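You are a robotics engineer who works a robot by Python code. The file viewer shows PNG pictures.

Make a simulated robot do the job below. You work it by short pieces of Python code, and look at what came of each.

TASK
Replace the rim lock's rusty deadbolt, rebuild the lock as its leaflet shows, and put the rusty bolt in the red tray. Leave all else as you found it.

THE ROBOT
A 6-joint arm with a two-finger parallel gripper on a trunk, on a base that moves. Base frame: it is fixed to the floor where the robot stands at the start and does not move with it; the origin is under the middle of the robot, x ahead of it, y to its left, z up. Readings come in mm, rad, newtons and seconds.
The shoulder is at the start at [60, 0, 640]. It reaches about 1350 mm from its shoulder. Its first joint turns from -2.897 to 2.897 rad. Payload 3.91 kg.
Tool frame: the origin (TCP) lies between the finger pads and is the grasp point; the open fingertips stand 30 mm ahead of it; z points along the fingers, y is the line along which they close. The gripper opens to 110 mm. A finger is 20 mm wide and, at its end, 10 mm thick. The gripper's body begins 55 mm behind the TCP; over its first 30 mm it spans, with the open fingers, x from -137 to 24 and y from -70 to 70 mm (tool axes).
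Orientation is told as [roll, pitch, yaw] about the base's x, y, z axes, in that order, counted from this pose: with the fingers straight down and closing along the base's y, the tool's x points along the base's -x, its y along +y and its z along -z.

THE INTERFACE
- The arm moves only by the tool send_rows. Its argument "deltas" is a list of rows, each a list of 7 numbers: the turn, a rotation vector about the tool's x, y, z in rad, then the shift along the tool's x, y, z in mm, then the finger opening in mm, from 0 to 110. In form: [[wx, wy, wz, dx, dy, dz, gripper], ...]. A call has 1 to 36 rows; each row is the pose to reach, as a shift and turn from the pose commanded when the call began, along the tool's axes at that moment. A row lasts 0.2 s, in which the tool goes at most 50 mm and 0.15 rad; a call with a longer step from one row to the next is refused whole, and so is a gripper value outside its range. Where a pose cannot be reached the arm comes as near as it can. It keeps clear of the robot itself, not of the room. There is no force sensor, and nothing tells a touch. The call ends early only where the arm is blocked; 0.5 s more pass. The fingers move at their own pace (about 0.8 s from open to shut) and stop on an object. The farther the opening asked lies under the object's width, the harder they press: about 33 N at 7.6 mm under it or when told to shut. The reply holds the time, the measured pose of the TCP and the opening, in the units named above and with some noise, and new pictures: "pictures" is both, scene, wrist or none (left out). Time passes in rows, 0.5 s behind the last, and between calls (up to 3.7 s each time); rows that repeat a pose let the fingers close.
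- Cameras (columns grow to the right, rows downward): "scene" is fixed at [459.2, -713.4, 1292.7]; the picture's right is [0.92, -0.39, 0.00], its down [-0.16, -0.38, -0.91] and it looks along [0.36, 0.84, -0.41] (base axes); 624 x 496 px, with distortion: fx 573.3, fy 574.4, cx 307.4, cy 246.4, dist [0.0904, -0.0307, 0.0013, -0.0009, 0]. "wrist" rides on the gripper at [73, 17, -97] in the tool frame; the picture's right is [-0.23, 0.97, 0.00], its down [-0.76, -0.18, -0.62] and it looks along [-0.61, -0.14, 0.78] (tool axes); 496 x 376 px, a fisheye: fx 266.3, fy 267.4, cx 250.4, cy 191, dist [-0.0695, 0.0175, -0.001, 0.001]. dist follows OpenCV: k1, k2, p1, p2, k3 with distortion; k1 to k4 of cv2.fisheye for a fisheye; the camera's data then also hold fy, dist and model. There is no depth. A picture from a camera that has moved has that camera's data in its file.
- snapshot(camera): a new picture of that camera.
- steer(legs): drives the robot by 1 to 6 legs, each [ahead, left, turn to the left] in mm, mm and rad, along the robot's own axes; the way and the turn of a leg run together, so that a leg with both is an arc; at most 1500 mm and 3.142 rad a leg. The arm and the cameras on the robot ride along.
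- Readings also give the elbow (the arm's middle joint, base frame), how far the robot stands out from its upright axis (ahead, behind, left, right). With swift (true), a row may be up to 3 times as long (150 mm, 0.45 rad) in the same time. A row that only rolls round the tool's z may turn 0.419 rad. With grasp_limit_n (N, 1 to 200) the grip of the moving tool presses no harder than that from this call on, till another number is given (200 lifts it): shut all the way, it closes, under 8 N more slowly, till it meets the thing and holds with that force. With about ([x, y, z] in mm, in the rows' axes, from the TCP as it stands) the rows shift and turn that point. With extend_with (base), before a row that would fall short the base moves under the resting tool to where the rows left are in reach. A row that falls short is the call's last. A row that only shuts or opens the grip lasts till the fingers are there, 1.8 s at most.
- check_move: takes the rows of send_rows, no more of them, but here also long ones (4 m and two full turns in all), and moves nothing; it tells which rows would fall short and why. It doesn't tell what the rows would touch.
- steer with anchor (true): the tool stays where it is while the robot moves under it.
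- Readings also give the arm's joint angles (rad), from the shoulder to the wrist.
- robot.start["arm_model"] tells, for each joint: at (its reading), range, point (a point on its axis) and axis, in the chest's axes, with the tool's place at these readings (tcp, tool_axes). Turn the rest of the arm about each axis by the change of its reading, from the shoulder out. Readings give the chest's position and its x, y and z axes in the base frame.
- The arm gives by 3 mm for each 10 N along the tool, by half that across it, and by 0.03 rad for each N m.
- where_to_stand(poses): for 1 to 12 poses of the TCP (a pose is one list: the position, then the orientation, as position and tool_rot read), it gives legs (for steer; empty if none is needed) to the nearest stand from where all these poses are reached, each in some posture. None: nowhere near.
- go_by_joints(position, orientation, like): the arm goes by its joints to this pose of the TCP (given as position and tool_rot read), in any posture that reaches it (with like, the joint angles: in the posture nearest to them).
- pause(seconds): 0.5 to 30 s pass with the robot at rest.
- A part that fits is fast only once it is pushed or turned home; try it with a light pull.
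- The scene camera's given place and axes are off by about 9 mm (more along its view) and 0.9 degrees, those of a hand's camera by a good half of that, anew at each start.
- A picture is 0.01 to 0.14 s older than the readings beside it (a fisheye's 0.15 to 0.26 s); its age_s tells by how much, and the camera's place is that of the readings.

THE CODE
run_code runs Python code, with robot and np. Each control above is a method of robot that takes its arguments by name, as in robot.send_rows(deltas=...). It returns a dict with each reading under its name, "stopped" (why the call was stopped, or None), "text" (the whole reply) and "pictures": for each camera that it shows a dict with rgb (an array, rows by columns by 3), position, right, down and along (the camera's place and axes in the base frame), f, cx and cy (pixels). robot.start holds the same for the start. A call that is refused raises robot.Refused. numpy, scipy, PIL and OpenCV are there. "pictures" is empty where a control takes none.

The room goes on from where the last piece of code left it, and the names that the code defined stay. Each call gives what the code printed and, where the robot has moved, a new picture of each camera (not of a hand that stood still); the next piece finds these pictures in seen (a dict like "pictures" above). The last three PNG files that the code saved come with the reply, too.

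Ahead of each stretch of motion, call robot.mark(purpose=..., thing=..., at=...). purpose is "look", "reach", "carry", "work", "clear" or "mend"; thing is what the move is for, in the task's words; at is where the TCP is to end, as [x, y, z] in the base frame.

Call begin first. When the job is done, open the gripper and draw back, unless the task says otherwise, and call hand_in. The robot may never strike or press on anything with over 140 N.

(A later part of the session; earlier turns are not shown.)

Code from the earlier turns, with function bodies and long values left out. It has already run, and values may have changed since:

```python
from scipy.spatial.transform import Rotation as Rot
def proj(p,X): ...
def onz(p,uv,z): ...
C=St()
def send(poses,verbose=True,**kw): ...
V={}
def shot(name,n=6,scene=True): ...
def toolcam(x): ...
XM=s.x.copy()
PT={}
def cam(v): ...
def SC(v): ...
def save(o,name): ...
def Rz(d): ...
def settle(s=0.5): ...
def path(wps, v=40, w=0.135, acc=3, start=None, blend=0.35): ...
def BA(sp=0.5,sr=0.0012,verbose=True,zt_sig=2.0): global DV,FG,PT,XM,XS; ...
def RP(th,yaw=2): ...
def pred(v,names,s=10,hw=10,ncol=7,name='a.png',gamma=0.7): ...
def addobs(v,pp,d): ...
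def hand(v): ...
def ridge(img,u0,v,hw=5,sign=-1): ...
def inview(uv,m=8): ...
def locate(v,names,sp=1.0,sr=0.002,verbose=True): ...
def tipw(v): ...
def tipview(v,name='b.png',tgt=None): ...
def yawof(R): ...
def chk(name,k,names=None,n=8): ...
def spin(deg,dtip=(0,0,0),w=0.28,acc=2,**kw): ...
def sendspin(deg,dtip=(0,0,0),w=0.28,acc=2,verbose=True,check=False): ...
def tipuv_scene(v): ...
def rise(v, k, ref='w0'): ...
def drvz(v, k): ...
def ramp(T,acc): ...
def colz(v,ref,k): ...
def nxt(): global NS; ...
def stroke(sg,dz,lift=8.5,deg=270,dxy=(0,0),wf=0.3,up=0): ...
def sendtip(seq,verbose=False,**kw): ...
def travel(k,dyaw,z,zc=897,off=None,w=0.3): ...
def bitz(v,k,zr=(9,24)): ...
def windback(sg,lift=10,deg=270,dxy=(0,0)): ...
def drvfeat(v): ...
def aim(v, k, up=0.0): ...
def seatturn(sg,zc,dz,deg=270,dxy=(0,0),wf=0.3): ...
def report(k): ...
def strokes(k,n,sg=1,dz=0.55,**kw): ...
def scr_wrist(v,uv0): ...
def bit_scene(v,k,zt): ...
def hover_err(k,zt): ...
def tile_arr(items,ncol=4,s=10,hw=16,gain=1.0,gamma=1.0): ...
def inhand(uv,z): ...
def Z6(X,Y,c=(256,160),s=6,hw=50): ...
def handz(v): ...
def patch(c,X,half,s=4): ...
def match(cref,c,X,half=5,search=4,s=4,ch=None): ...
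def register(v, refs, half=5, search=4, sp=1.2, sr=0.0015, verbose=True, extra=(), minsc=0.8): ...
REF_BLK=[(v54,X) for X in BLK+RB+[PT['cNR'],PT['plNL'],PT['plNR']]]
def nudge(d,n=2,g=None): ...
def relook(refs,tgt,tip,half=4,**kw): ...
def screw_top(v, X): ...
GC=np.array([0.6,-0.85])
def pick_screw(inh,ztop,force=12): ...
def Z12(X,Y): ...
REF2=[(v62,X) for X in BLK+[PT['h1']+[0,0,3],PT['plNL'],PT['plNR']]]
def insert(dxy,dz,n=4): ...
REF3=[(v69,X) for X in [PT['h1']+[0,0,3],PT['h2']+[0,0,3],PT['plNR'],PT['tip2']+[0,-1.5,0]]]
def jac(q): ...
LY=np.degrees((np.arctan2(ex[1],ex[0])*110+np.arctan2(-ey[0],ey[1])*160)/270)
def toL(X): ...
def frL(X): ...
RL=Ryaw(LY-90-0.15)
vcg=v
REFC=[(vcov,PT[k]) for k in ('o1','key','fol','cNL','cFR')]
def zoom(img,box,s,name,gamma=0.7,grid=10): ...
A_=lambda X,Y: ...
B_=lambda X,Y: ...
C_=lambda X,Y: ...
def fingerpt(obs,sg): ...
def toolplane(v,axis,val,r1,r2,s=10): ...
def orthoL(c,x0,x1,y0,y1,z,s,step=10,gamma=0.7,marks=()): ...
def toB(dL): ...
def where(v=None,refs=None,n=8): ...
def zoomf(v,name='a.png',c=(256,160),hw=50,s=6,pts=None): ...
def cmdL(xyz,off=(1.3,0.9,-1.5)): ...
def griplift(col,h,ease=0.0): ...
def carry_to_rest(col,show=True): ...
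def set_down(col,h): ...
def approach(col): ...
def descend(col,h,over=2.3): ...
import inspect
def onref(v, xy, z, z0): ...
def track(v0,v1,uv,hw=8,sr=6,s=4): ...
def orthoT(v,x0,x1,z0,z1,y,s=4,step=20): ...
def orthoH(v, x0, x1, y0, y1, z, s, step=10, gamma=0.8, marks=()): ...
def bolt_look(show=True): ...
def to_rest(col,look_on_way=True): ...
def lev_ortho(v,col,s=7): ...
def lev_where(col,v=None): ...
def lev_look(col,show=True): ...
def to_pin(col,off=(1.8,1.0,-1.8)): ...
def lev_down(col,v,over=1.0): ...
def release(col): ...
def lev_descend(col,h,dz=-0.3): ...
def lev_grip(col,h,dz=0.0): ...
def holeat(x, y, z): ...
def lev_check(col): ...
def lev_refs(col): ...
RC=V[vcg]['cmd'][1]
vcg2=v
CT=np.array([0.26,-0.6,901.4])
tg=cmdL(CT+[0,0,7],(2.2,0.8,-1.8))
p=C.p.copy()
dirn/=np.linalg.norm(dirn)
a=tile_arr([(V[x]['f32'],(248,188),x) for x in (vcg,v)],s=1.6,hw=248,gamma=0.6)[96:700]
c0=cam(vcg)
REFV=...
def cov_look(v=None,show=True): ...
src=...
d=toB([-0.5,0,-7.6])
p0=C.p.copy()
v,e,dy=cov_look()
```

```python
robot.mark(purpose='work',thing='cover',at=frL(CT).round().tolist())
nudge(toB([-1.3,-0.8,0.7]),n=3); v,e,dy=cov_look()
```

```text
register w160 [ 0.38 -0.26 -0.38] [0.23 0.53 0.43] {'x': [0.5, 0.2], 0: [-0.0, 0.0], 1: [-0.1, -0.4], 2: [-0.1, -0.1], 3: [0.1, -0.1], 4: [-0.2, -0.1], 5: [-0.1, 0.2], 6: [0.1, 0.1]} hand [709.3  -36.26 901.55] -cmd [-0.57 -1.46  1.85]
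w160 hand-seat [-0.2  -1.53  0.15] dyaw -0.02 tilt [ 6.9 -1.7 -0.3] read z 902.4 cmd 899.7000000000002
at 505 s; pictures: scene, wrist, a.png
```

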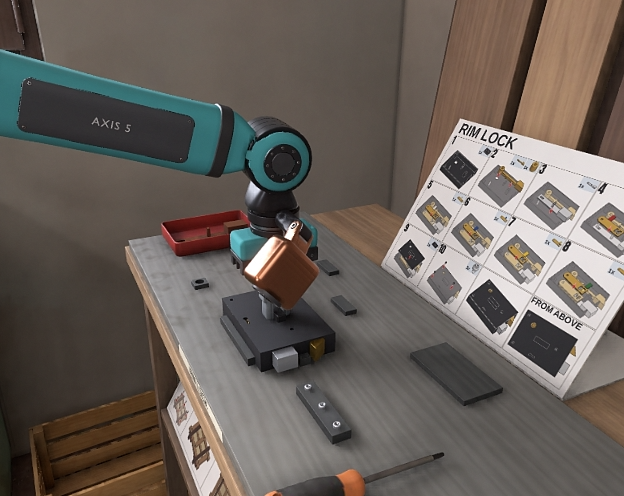

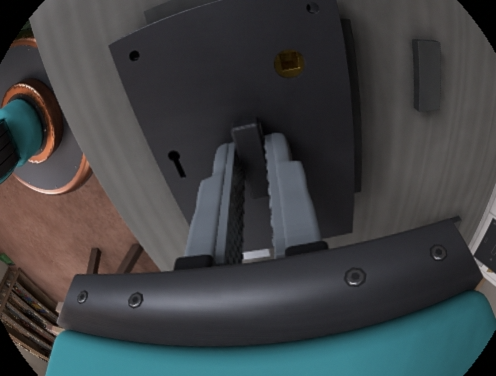

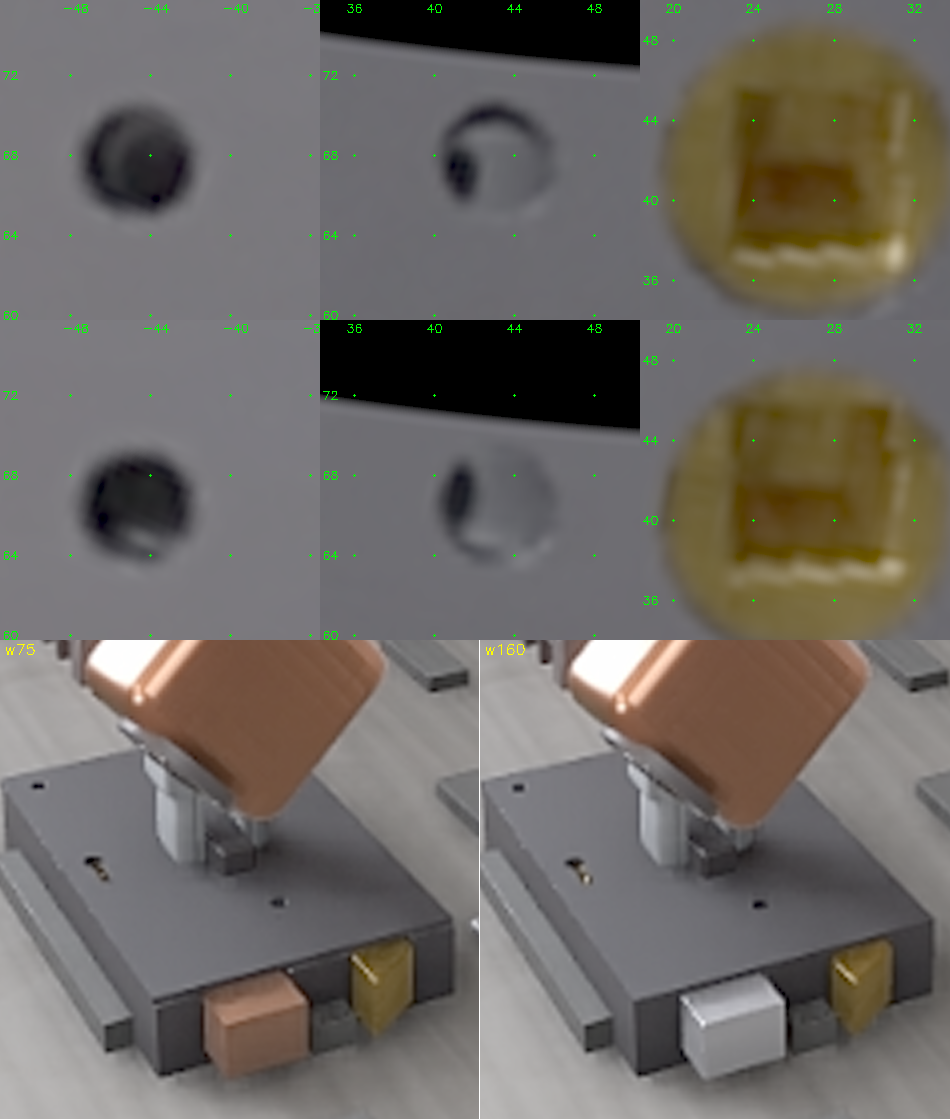

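```python
nudge(toB([0,0.9,0]),n=3); v,e,dy=cov_look()
```

```text
register w161 [ 1.81 -0.67  1.22] [0.15 0.27 2.1 ] {'x': [0.5, 0.2], 0: [-0.0, 0.1], 1: [-0.2, -0.4], 2: [0.1, -0.1], 3: [0.1, -0.3], 4: [0.0, -0.1], 5: [-0.2, 0.4], 6: [0.1, 0.1]} hand [709.64 -34.83 901.68] -cmd [-0.2  -0.93  1.98]
w161 hand-seat [ 0.19 -0.11  0.28] dyaw 0.0 tilt [ 8.  -0.9  0.1] read z 901.1 cmd 899.7000000000002
at 506 s; pictures: scene, wrist, a.png
```

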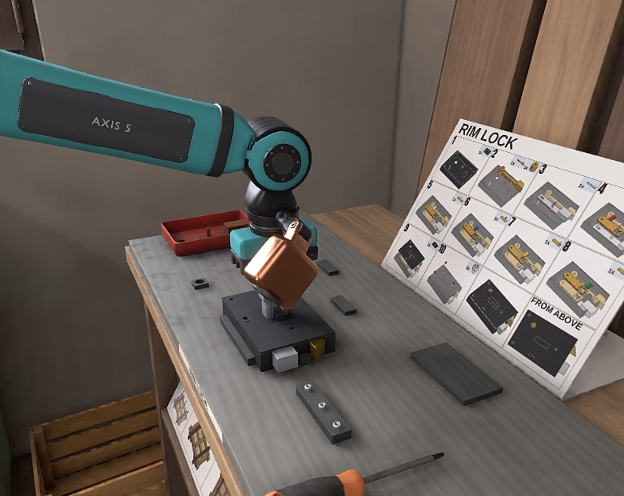

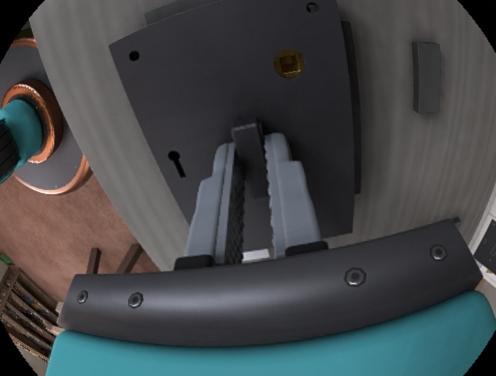

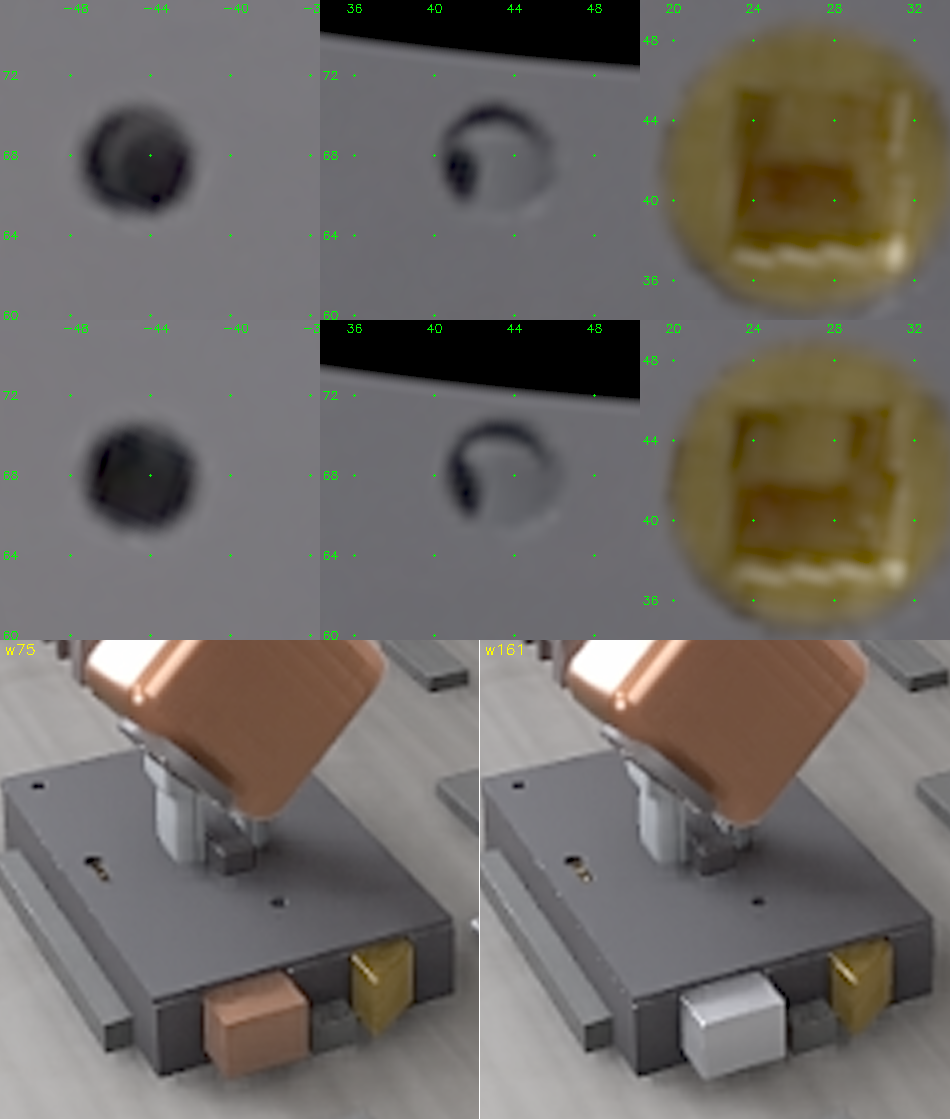

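```python
T=[]
for x in ('w73','w74',vcg,'w160',v):
    T.append(np.hstack([orthoL(cam(x),a-6,a+6,b-6,b+6,871,20,gamma=0.45,step=2)[:238,:238] for a,b in ((-43.5,67.8),(42.3,67.8),(4.7,-45.3),(-55,79.6),(54.6,-79.9))]))
save(np.vstack(T),'a.png')
us=proj(SC(v),frL([-20,-40,868]))[0]
save(tile_arr([(V[x]['S']['f32'],tuple(us),x) for x in ('w74',v)],s=8,hw=50,gamma=0.6),'b.png')
```

```text
at 506 s; pictures: a.png, b.png
```

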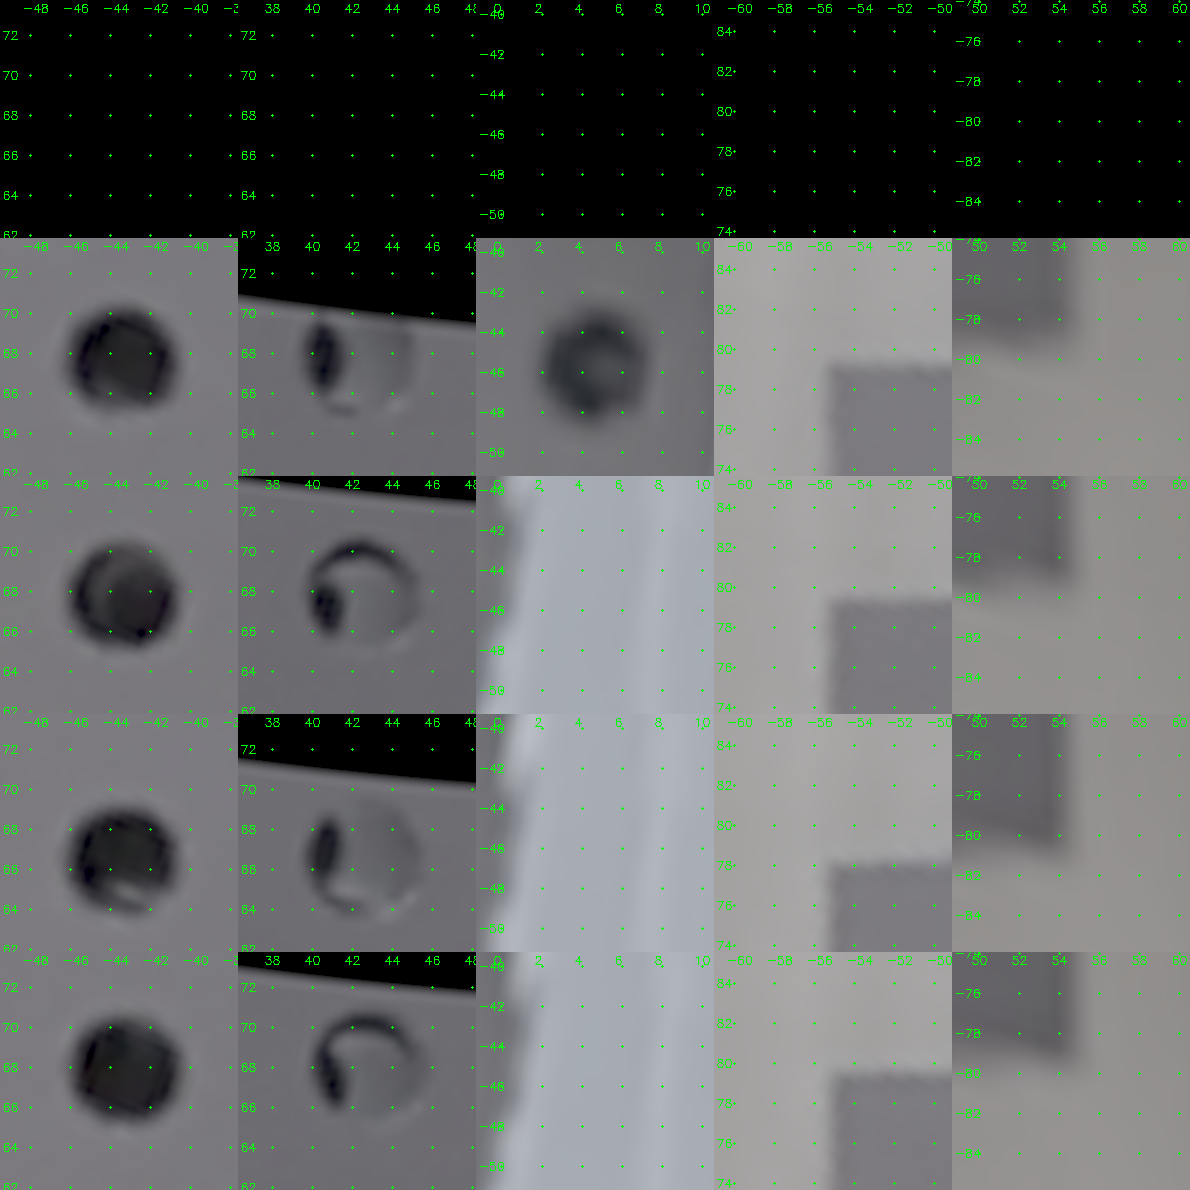

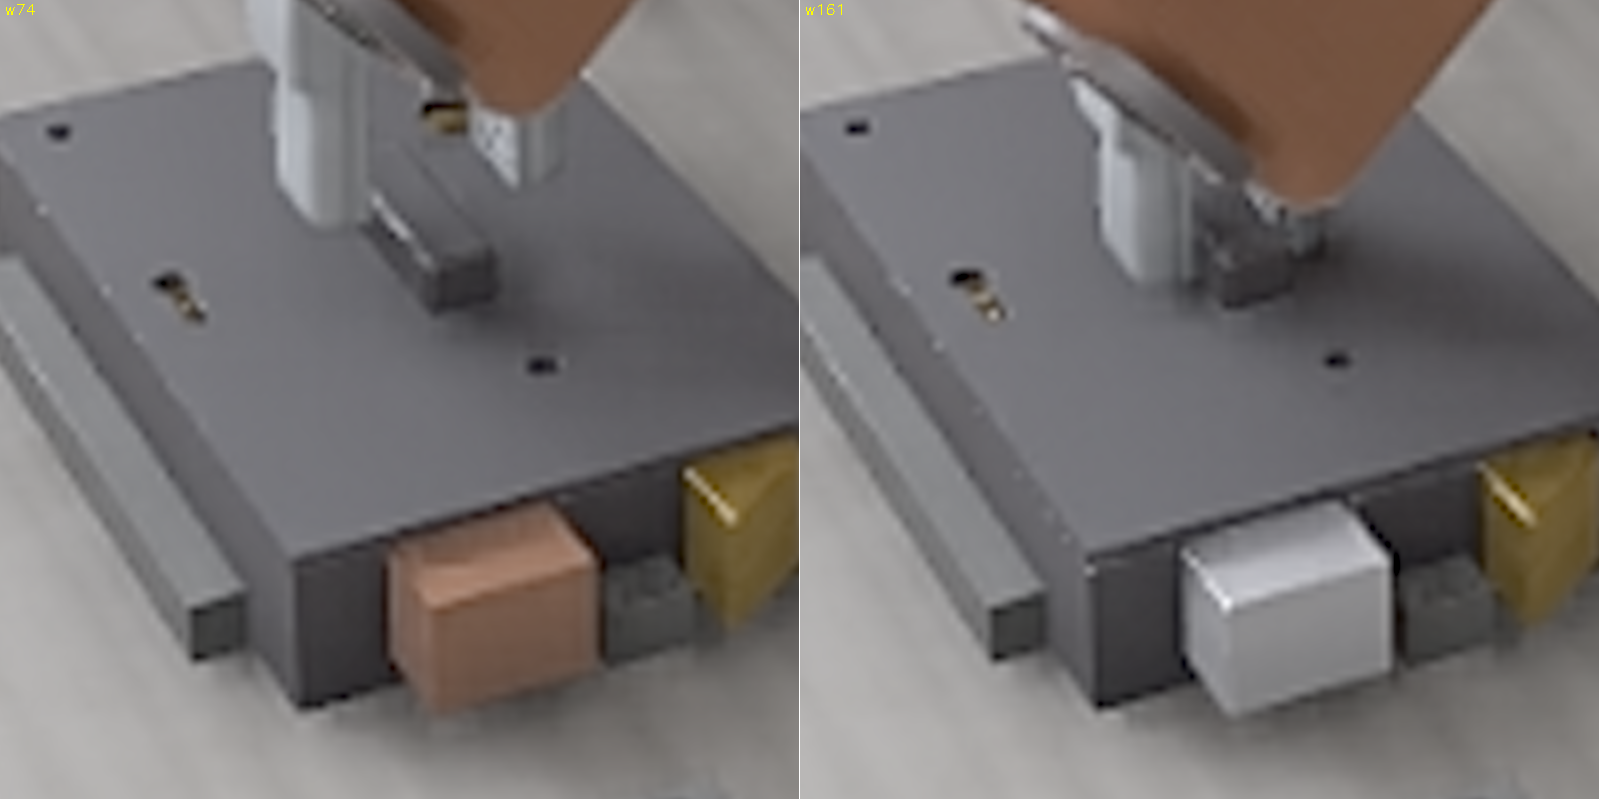

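```python
nudge(toB([-0.3,-0.55,0]),n=3); v,e,dy=cov_look(show=False)
def holes(vs,pts=((-43.5,67.8),(42.3,67.8),(4.7,-45.3),(-55,79.6),(54.6,-79.9))):
    save(np.vstack([np.hstack([orthoL(cam(x),a-6,a+6,b-6,b+6,871,20,gamma=0.45,step=2)[:238,:238] for a,b in pts]) for x in vs]),'a.png')
holes(('w74','w160','w161',v))
```

```text
register w162 [0.12 0.16 0.63] [ 0.91  0.48 -0.17] {'x': [0.2, 0.2], 0: [-0.2, 0.0], 1: [0.1, -0.1], 2: [-0.0, -0.3], 3: [-0.1, -1.0], 4: [0.1, 0.4], 5: [-0.2, 0.3], 6: [-0.0, -0.1]} hand [708.99 -35.97 901.55] -cmd [-0.58 -1.52  1.85]
w162 hand-seat [-0.5  -1.23  0.15] dyaw 0.05 tilt [ 7.4 -2.9  0.9] read z 901.4 cmd 899.7000000000002
at 508 s; pictures: scene, wrist, a.png
```

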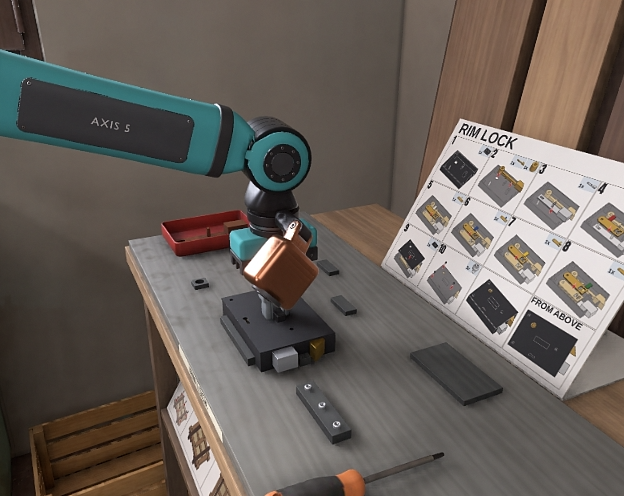

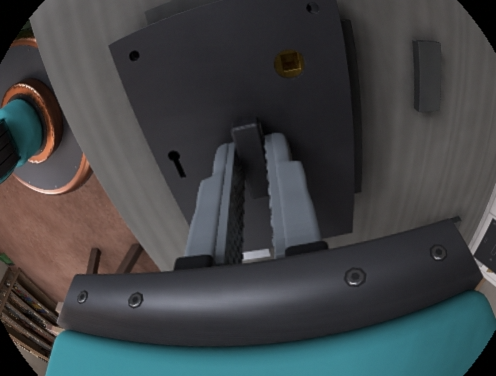

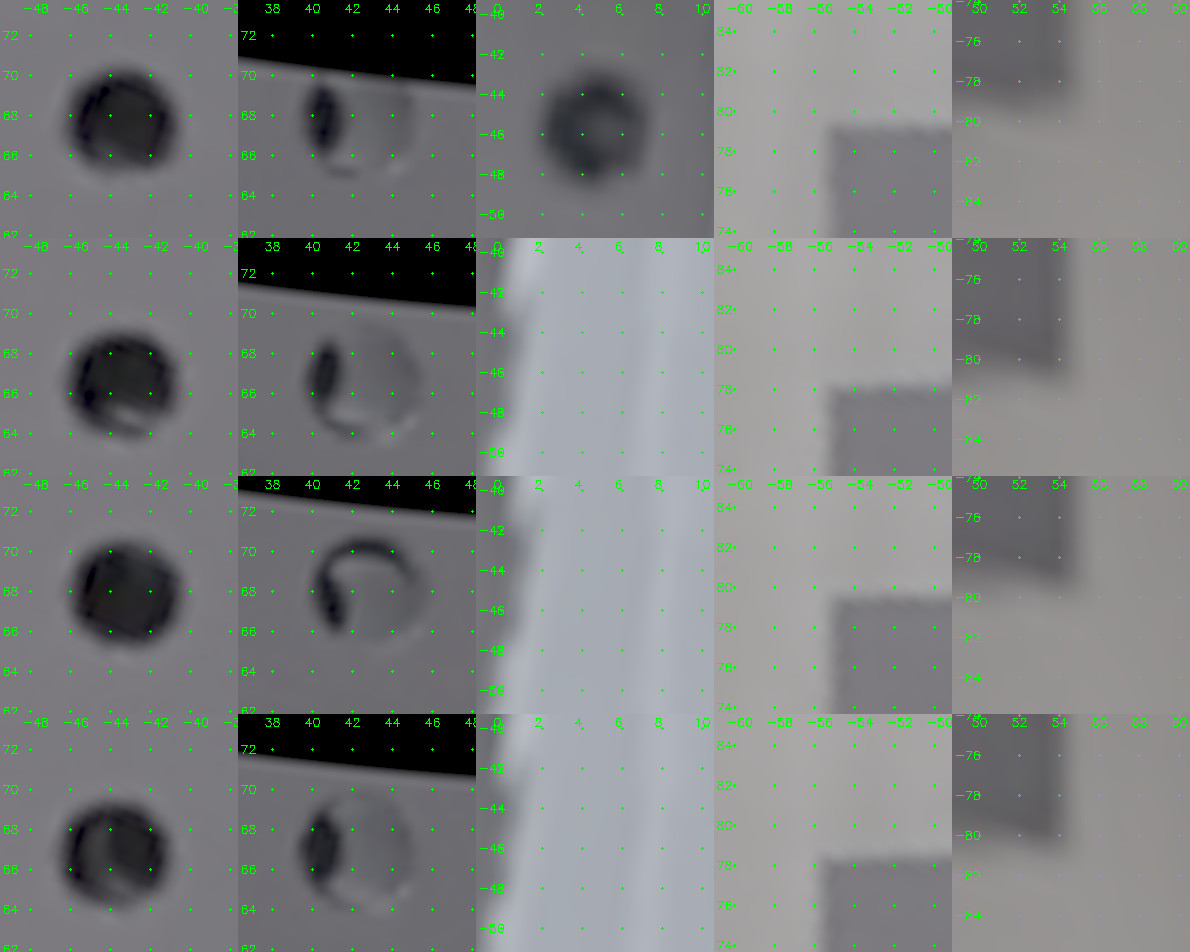

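```python
robot.mark(purpose='clear',thing='cover',at=(C.p+[0,0,20]).round().tolist())
send([(C.p,RC,22)],verbose=False); v,e,dy=cov_look(show=False); vcl=v; holes(('w74','w162',v))
for k in ['w%d'%i for i in range(50,75)]:
    w=V[k]; print(k,toL(hand(k)[0]).round(1),'cmd',w['cmd'][0].round(1),round(yawof(w['cmd'][1]),1),w['gw'])
```

```text
register w163 [0.13 0.19 0.54] [ 0.63  0.54 -0.74] {'x': [0.4, 0.3], 0: [-0.1, -0.1], 1: [0.0, -0.6], 2: [-0.2, -0.3], 3: [0.2, 0.1], 4: [-0.5, -0.4], 5: [-0.1, 0.6], 6: [0.0, 0.2]} hand [708.59 -36.33 901.17] -cmd [-0.97 -1.88  1.47]
w163 hand-seat [-0.91 -1.57 -0.23] dyaw 0.03 tilt [ 7.3 -1.7  0.5] read z 901.4 cmd 899.7000000000002
w50 [  3.  -43.3 924.7] cmd [716. -78. 922.] -87.9 22.4
w51 [  5.  -48.1 901.1] cmd [717.2 -80.  899.3] -87.9 18.3
w52 [  5.  -48.4 901.1] cmd [716.7 -79.7 899.3] -87.9 8.0
w53 [  6.3 -47.5 904.1] cmd [716.7 -79.7 903.3] -87.9 7.9
w54 [ -19.8 -151.   898.1] cmd [ 695.5 -184.   895. ] -87.9 7.9
w55 [ -18.6 -149.1  889. ] cmd [ 696.1 -183.3  887. ] -87.9 7.9
w56 [ -20.  -150.6  888. ] cmd [ 695.5 -184.7  886.2] -87.9 7.9
w57 [ -19.8 -150.8  883.1] cmd [ 695.9 -184.7  880.4] -87.9 7.9
w58 [ -19.6 -150.4  883.1] cmd [ 695.9 -184.7  879.4] -87.9 18.1
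w59 [ 44.9  67.6 910.7] cmd [750.8  35.5 910. ] -87.9 17.9
w60 [ 42.4  66.8 900.9] cmd [748.9  35.1 899.6] -87.9 8.5
w61 [ 39.5  66.4 906. ] cmd [748.9  35.1 904.1] -87.9 8.2
w62 [ -21.1 -184.6  895.1] cmd [ 697.  -220.3  893. ] -87.9 8.2
w63 [ -19.6 -186.7  889.4] cmd [ 698.6 -222.   886.2] -87.9 8.2
w64 [ -19.7 -186.6  883.9] cmd [ 698.3 -221.6  879.2] -87.9 8.2
w65 [ -20.  -187.4  882.3] cmd [ 698.3 -221.6  877.2] -87.9 17.4
w66 [-41.6  67.2 912. ] cmd [665.  33. 910.] -87.9 18.0
w67 [-43.2  67.  901.7] cmd [664.8  33.3 899.6] -87.9 8.3
w68 [-41.   69.1 905.9] cmd [665.5  33.3 904.1] -87.9 8.2
w69 [ -21.7 -221.7  897. ] cmd [ 699.3 -256.5  893. ] -87.9 8.2
w70 [ -18.1 -221.5  887.8] cmd [ 700.9 -255.8  884. ] -87.9 8.2
w71 [ -19.  -221.5  887.4] cmd [ 699.5 -255.6  884. ] -87.9 8.2
w72 [ -19.7 -221.3  883.7] cmd [ 698.9 -255.4  878.2] -87.9 8.2
w73 [ -21.3 -220.4  882.5] cmd [ 698.9 -255.4  878.2] -87.9 17.8
w74 [  0.4  -3.4 916.8] cmd [710.5 -35.  916. ] -87.9 26.3
at 510 s; pictures: scene, wrist, a.png
```

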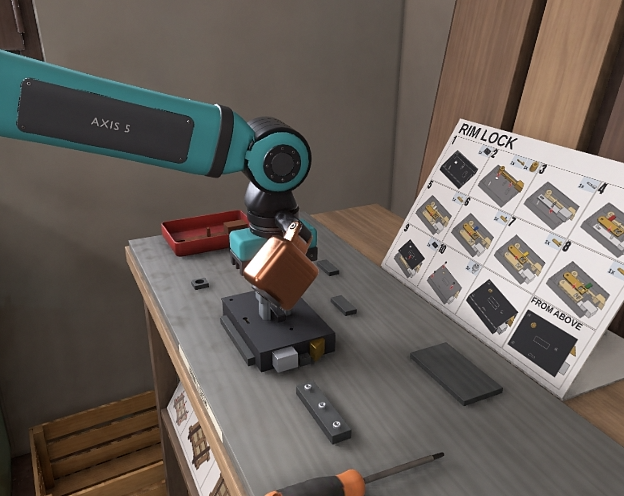

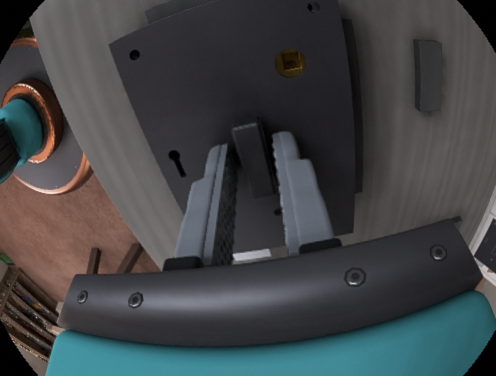

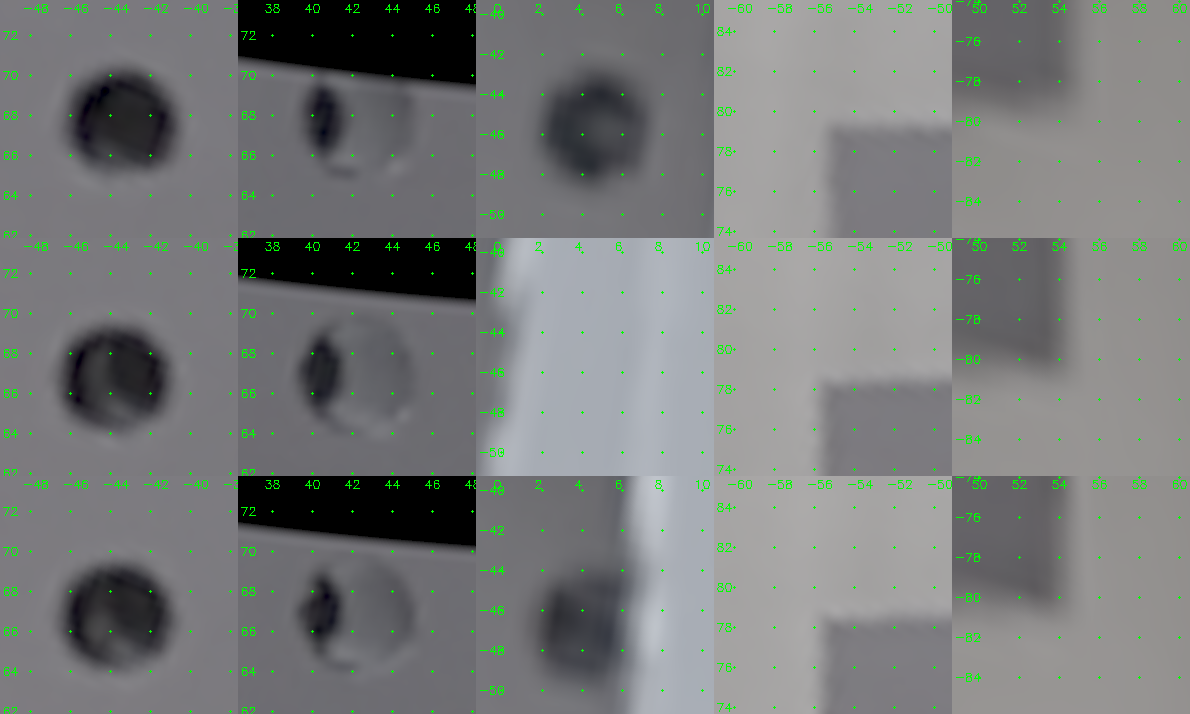

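```python
print(GC,[(r,toL(X).round(1).tolist()) for r,X in REF_BLK],len(REF2),len(REF3),[(r,toL(X).round(1).tolist()) for r,X in REFC])
def to_block(k,off=(1.5,1.5,-1.5),z=892):
    X=PT[k].copy(); X[2]=z; tgt=X-RL@np.array([GC[0],GC[1],0]); robot.mark(purpose='reach',thing='cover screw',at=[round(tgt[0]),round(tgt[1]),883])
    tg=tgt+off; p=C.p.copy(); dirn=tg-p; dirn[2]=0; dirn/=np.linalg.norm(dirn)
    send(path([(p*[1,1,0]+[0,0,p[2]+15],RL,C.g),(p*[1,1,0]+dirn*25+[0,0,926],RL,19),(tg*[1,1,0]-dirn*16+[0,0,916],RL,17),(tg,RL,17)],v=38,acc=2.5),verbose=False)
    v=nxt(); settle(); shot(v,8); return v
def head_in_hand(v,k,zt=855.8):
    X=PT[k].copy(); X[2]=zt; uv,wd=screw_top(v,X); hp,hR=hand(v); Xs=onz(cam(v),[uv],zt)[0]; ih=(Xs-hp)@hR
    print(v,'hand',toL(hp),'head L',toL(Xs),'in hand',ih,'wd',wd,'read z',V[v]['read'][0][2],'cmd z',C.p[2]); zoomf(v,c=tuple(uv),hw=40,s=7,pts=[Xs]); return ih
v=to_block('h1'); register(v,REF_BLK,half=4); ih=head_in_hand(v,'h1')
```

```text
[ 0.6  -0.85] [('w54', [-31.2, -137.8, 852.6]), ('w54', [-8.1, -138.0, 852.6]), ('w54', [-36.8, -95.8, 867.0]), ('w54', [-8.6, -95.7, 867.0]), ('w54', [-54.6, -79.7, 871.4]), ('w54', [139.8, -136.1, 847.1]), ('w54', [140.4, -244.5, 847.1])] 5 4 [('w74', [-43.4, 67.8, 871.1]), ('w74', [-43.3, 8.2, 871.2]), ('w74', [26.6, 42.1, 871.0]), ('w74', [-55.0, 79.6, 871.0]), ('w74', [54.6, -79.8, 871.0])]
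register w164 [0.38 1.01 0.25] [-0.85 -0.01 -0.45] {0: [-0.4, 0.2], 1: [-0.2, 0.4], 4: [1.0, -0.7], 5: [0.0, -0.2], 6: [0.1, 0.0]} hand [ 695.72 -185.81  892.78] -cmd [-0.93 -2.27  2.28]
w164 hand [ -19.2  -151.05  892.78] head L [ -20.94 -149.49  855.8 ] in hand [ 1.69 -1.82 36.97] wd 15.75 read z 893.3 cmd z 890.5000000000001
at 512 s; pictures: scene, wrist, a.png
```

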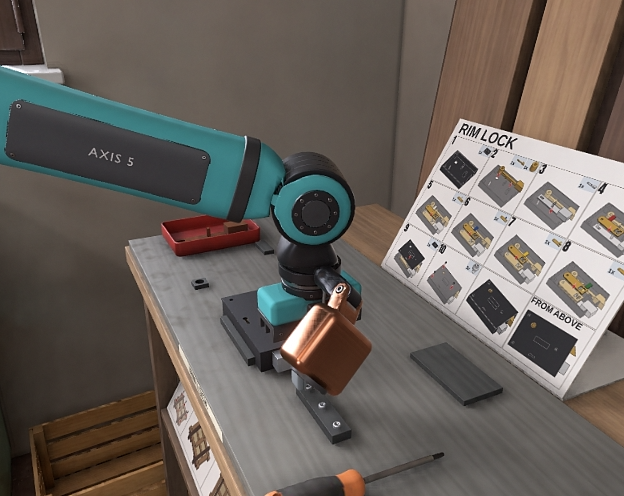

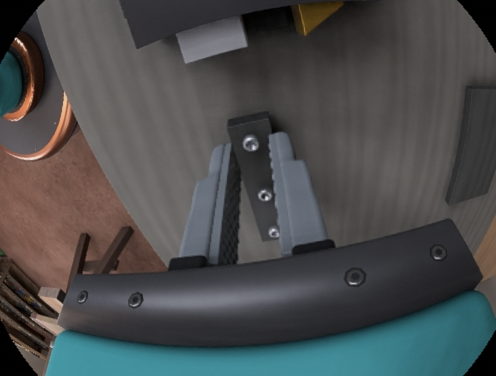

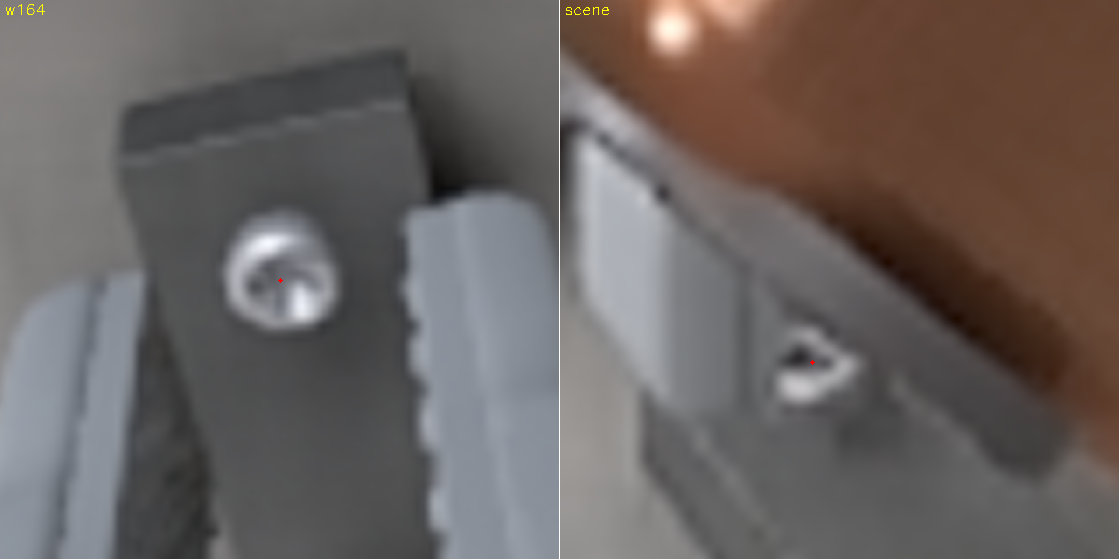

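```python
def pick_block(ih,zc=880.0,k=0.7):
    d=RL@np.array([k*(ih[0]-GC[0]),k*(ih[1]-GC[1]),0]); d[2]=zc-C.p[2]; p0=C.p.copy()
    send([(p0+d*[min(1,2*s),min(1,2*s),s],RL,17-2*s) for s in ramp(2.5,1.5)]+[(p0+d,RL,0)],grasp_limit_n=12,verbose=False)
    v=nxt(); settle(); shot(v,8); print(v,'hand',toL(hand(v)[0]),'read z',V[v]['read'][0][2],'w',V[v]['gw']); return v
def screw_pic(vs,name='a.png'):
    m=proj(toolcam(XM),[[0.6,-0.85,27],[0.6,-0.85,38]])
    a=tile_arr([(V[x]['f32'],(254,156),x,m) for x in vs],s=8,hw=26,gamma=0.7)
    b=tile_arr([(V[x]['S']['f32'],tuple(proj(SC(x),hand(x)[0]+hand(x)[1]@[0,0,32])[0]),x) for x in vs],s=16,hw=13,gamma=0.7)
    save(np.vstack([a,b]),name)
v=pick_block(ih); screw_pic([v,'w57'])
```

```text
w165 hand [ -20.52 -150.22  883.1 ] read z 882.5 w 7.9
at 514 s; pictures: scene, wrist, a.png
```

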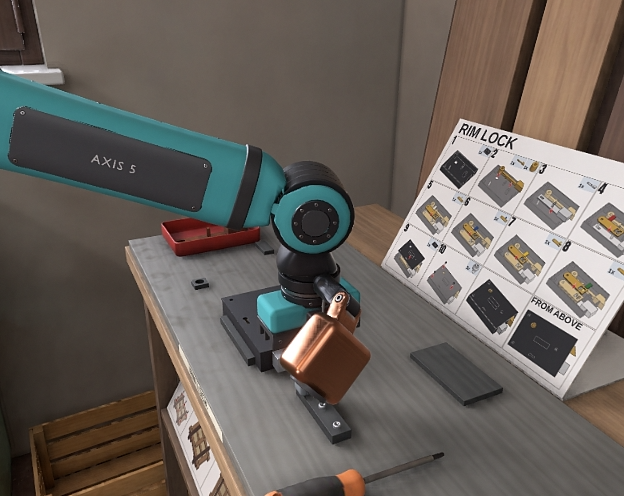

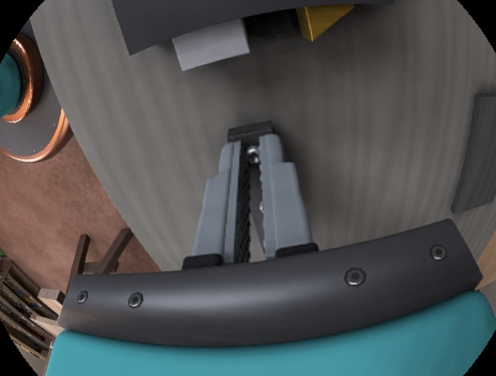

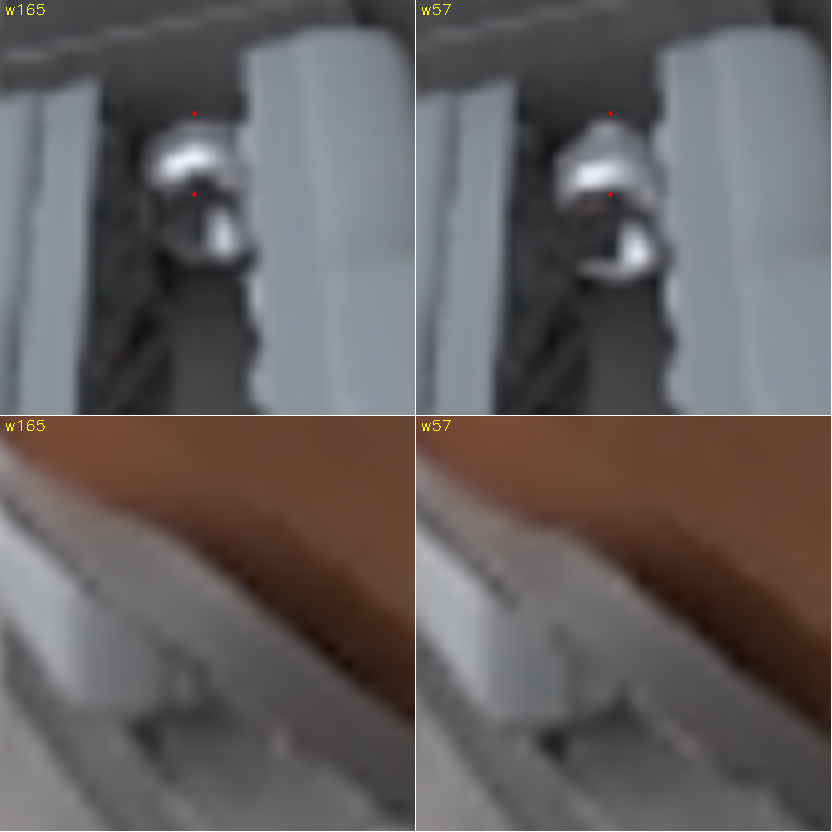

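```python
def lift_screw(o,dxy=(0,0)):
    robot.mark(purpose='carry',thing='cover screw',at=[round(PT[o][0]),round(PT[o][1]),905])
    p0=C.p.copy(); send([(p0+np.array([*dxy,0])*min(1,2*s)+[0,0,15*s],RL,0) for s in ramp(3,1.5)],verbose=False)
    v=nxt(); settle(); shot(v,8); print(v,'hand',toL(hand(v)[0]),'w',V[v]['gw']); return v
v0=v; v=lift_screw('o3',(0.2,-0.3)); screw_pic([v0,v,'w54'])
```

```text
w166 hand [ -19.96 -151.07  896.88] w 7.9
at 516 s; pictures: scene, wrist, a.png
```

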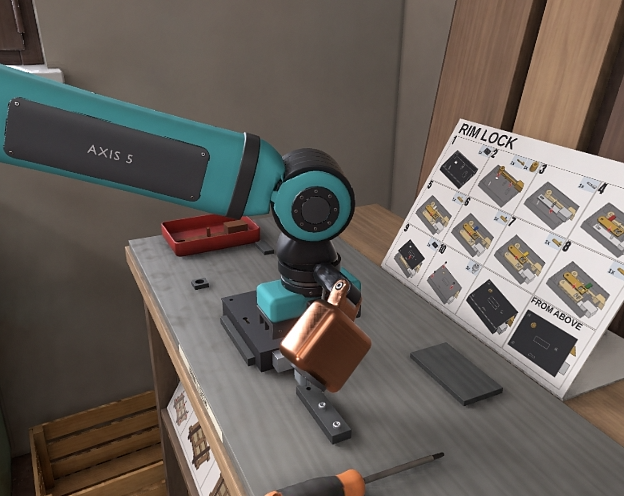

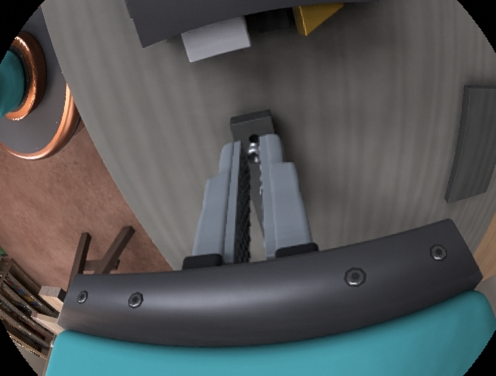

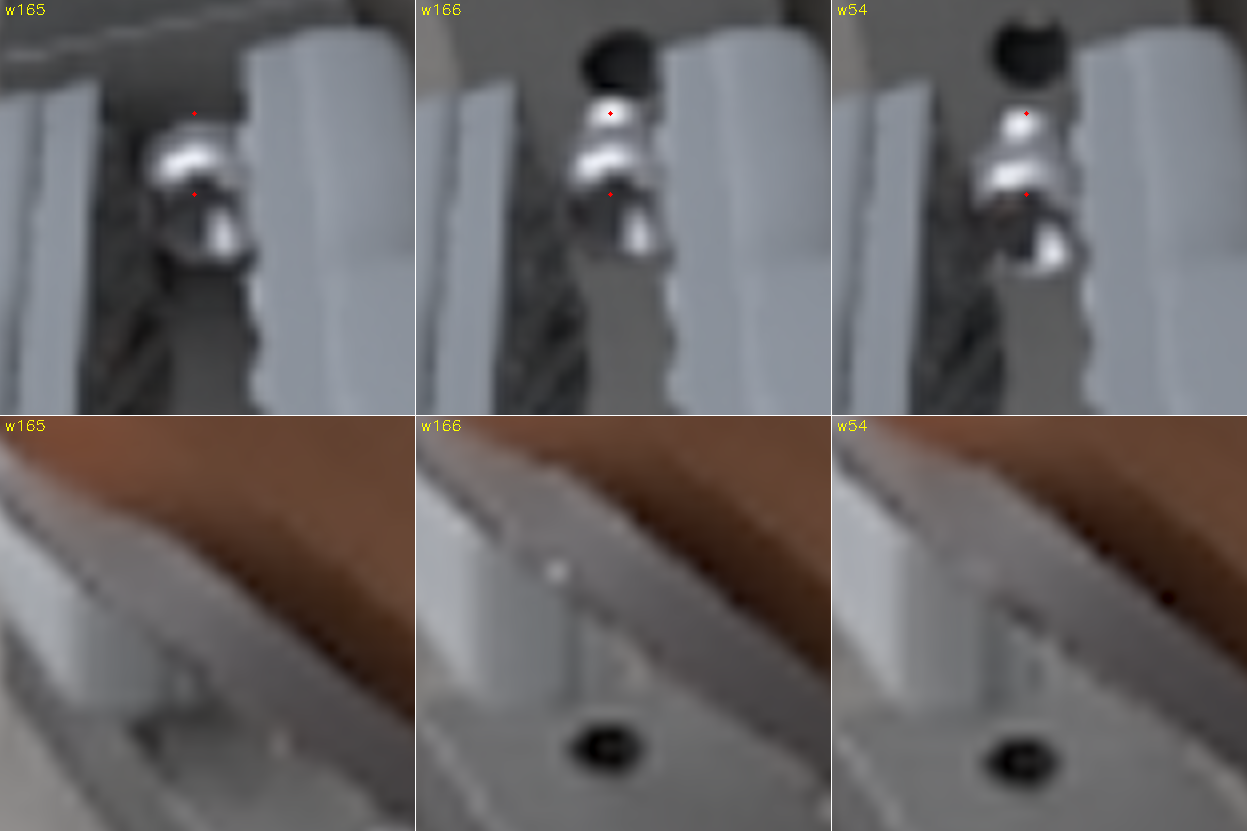

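```python
REFC2=REFC+[('w74',PT['o3']),('w74',PT['cNR']),('w59',PT['o2'])]
def to_hole(o,tip,off=(1.8,1.0,-2.0),gap=4.0):
    tg=PT[o]+[0,0,gap]-RL@tip+off; p=C.p.copy(); dirn=tg-p; dirn[2]=0; dirn/=np.linalg.norm(dirn)
    send(path([(p*[1,1,0]+dirn*6+[0,0,920],RL,0),(p*[1,1,0]+dirn*35+[0,0,932],RL,0),(tg*[1,1,0]-dirn*14+[0,0,930],RL,0),(tg+[0,0,4],RL,0),(tg,RL,0)],v=34,acc=2.5),verbose=False)
    return hole_look(o,tip)
def hole_look(o,tip):
    v=nxt(); settle(); shot(v,10); register(v,REFC2,half=5); hp,hR=hand(v); e=(PT[o]-(hp+hR@tip))@Rz(LY)
    print(v,'hole - tip (L)',e,'read z',V[v]['read'][0][2],'cmd z',C.p[2],'w',V[v]['gw'])
    zoomf(v,c=(254,152),hw=30,s=10,pts=[PT[o],hp+hR@tip]); return v,e
tip=np.array([-0.1,-0.85,37.5]); v,e=to_hole('o3',tip)
```

```text
register w167 [ 1.69 -0.95 -0.17] [0.08 0.04 0.41] {1: [-0.0, 0.1], 4: [0.1, -0.1]} hand [718.47 -77.84 911.65] -cmd [0.3  0.23 0.91]
w167 hole - tip (L) [-2.04 -1.15 -2.91] read z 910.5 cmd z 910.7370021171873 w 7.9
at 519 s; pictures: scene, wrist, a.png
```

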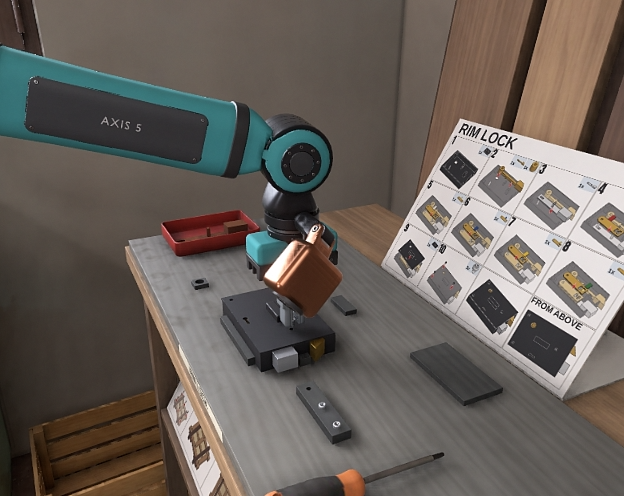

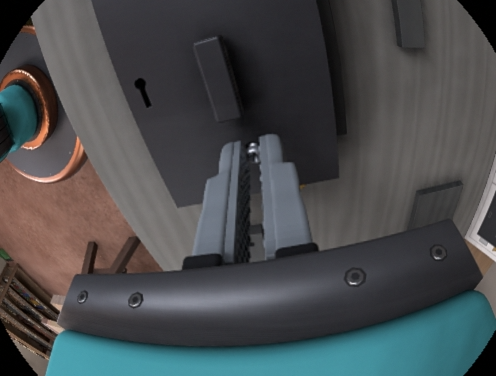

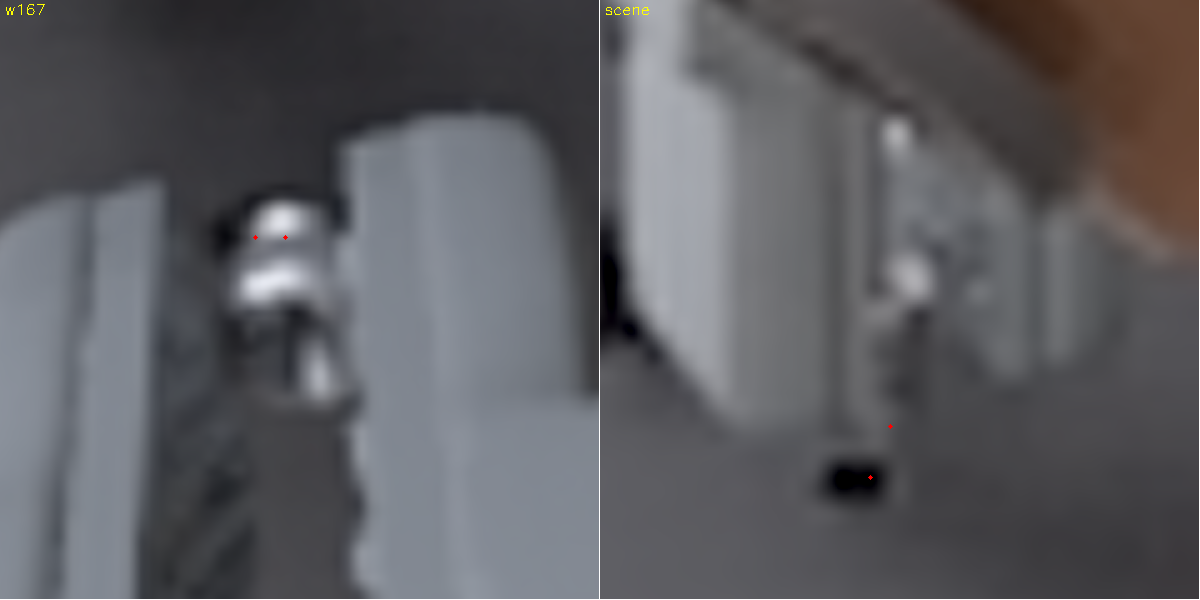

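```python
c=cam(v); REFC2+=[(v,onz(c,[uv],z)[0]) for uv,z in (((176,207),871.1),((195,43),881.5),((218,37),881.5),((219,122),881.5),((240,117),881.5),((339,178),871.1),((140,84),871.1))]
d=toB([e[0]*0.8,e[1]*0.6,-1.3]); nudge(d,n=3); v,e=hole_look('o3',tip)
```

```text
register w168 [ 1.13  0.29 -1.14] [0.56 0.72 0.55] {1: [-0.0, 0.2], 4: [0.1, -0.3], 8: [-0.2, -0.0], 9: [-0.1, -0.1], 10: [0.2, -0.0], 11: [-0.2, 0.2], 12: [0.2, 0.0], 13: [-0.0, -0.2], 14: [0.0, 0.1]} hand [715.91 -78.92 910.22] -cmd [-0.66 -0.09  0.78]
w168 hole - tip (L) [ 0.52 -0.11 -1.49] read z 909.9 cmd z 909.4370021171874 w 7.9
at 520 s; pictures: scene, wrist, a.png
```

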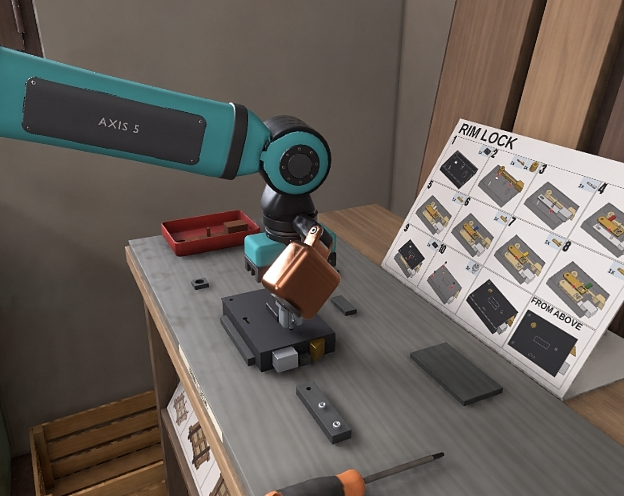

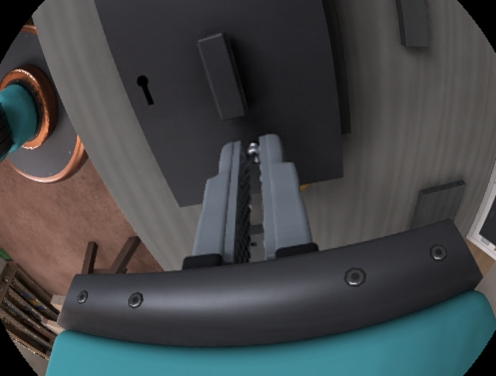

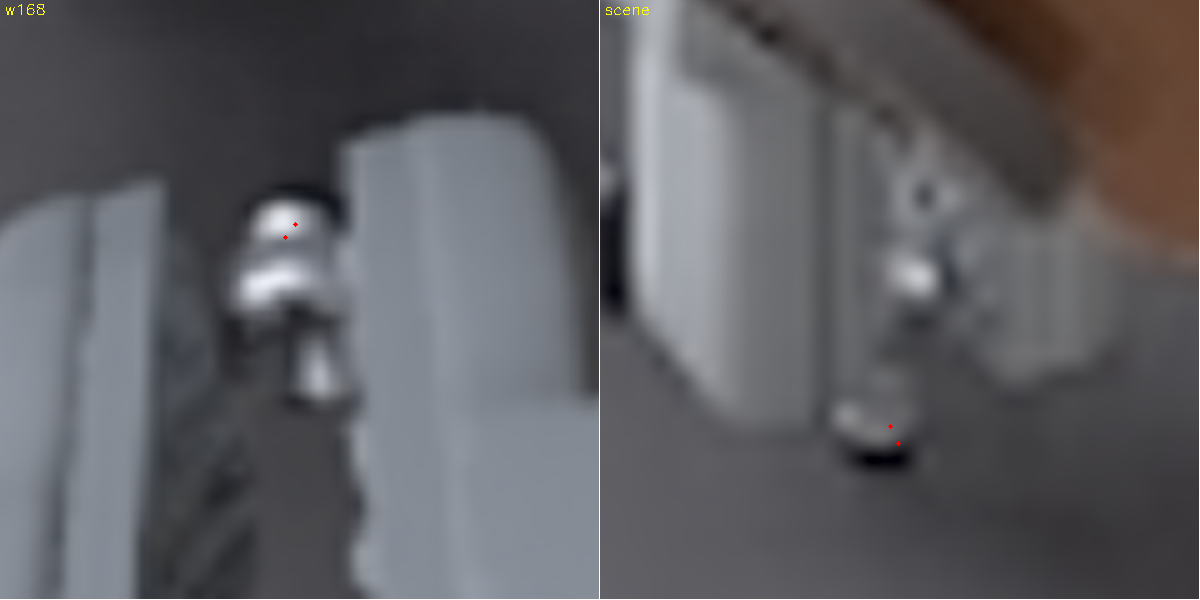

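```python
v1=v; d=toB([0.3,0.3,0]); insert(d[:2],-5.4,n=4); v,e=hole_look('o3',tip); screw_pic([v1,v],'b.png')
```

```text
register w169 [ 1.14  0.84 -0.1 ] [-0.02 -0.08  1.9 ] {1: [0.0, 0.2], 4: [0.2, -0.1], 8: [-0.1, -0.0], 9: [-0.1, 0.0], 10: [0.1, 0.0], 11: [-0.3, -0.2], 12: [0.1, -0.1], 13: [0.1, 0.0], 14: [0.0, 0.2]} hand [716.84 -79.   905.3 ] -cmd [-0.02 -0.49  1.26]
w169 hole - tip (L) [-0.38 -0.07  3.43] read z 904.7 cmd z 904.0370021171874 w 7.9
at 522 s; pictures: scene, wrist, a.png, b.png
```

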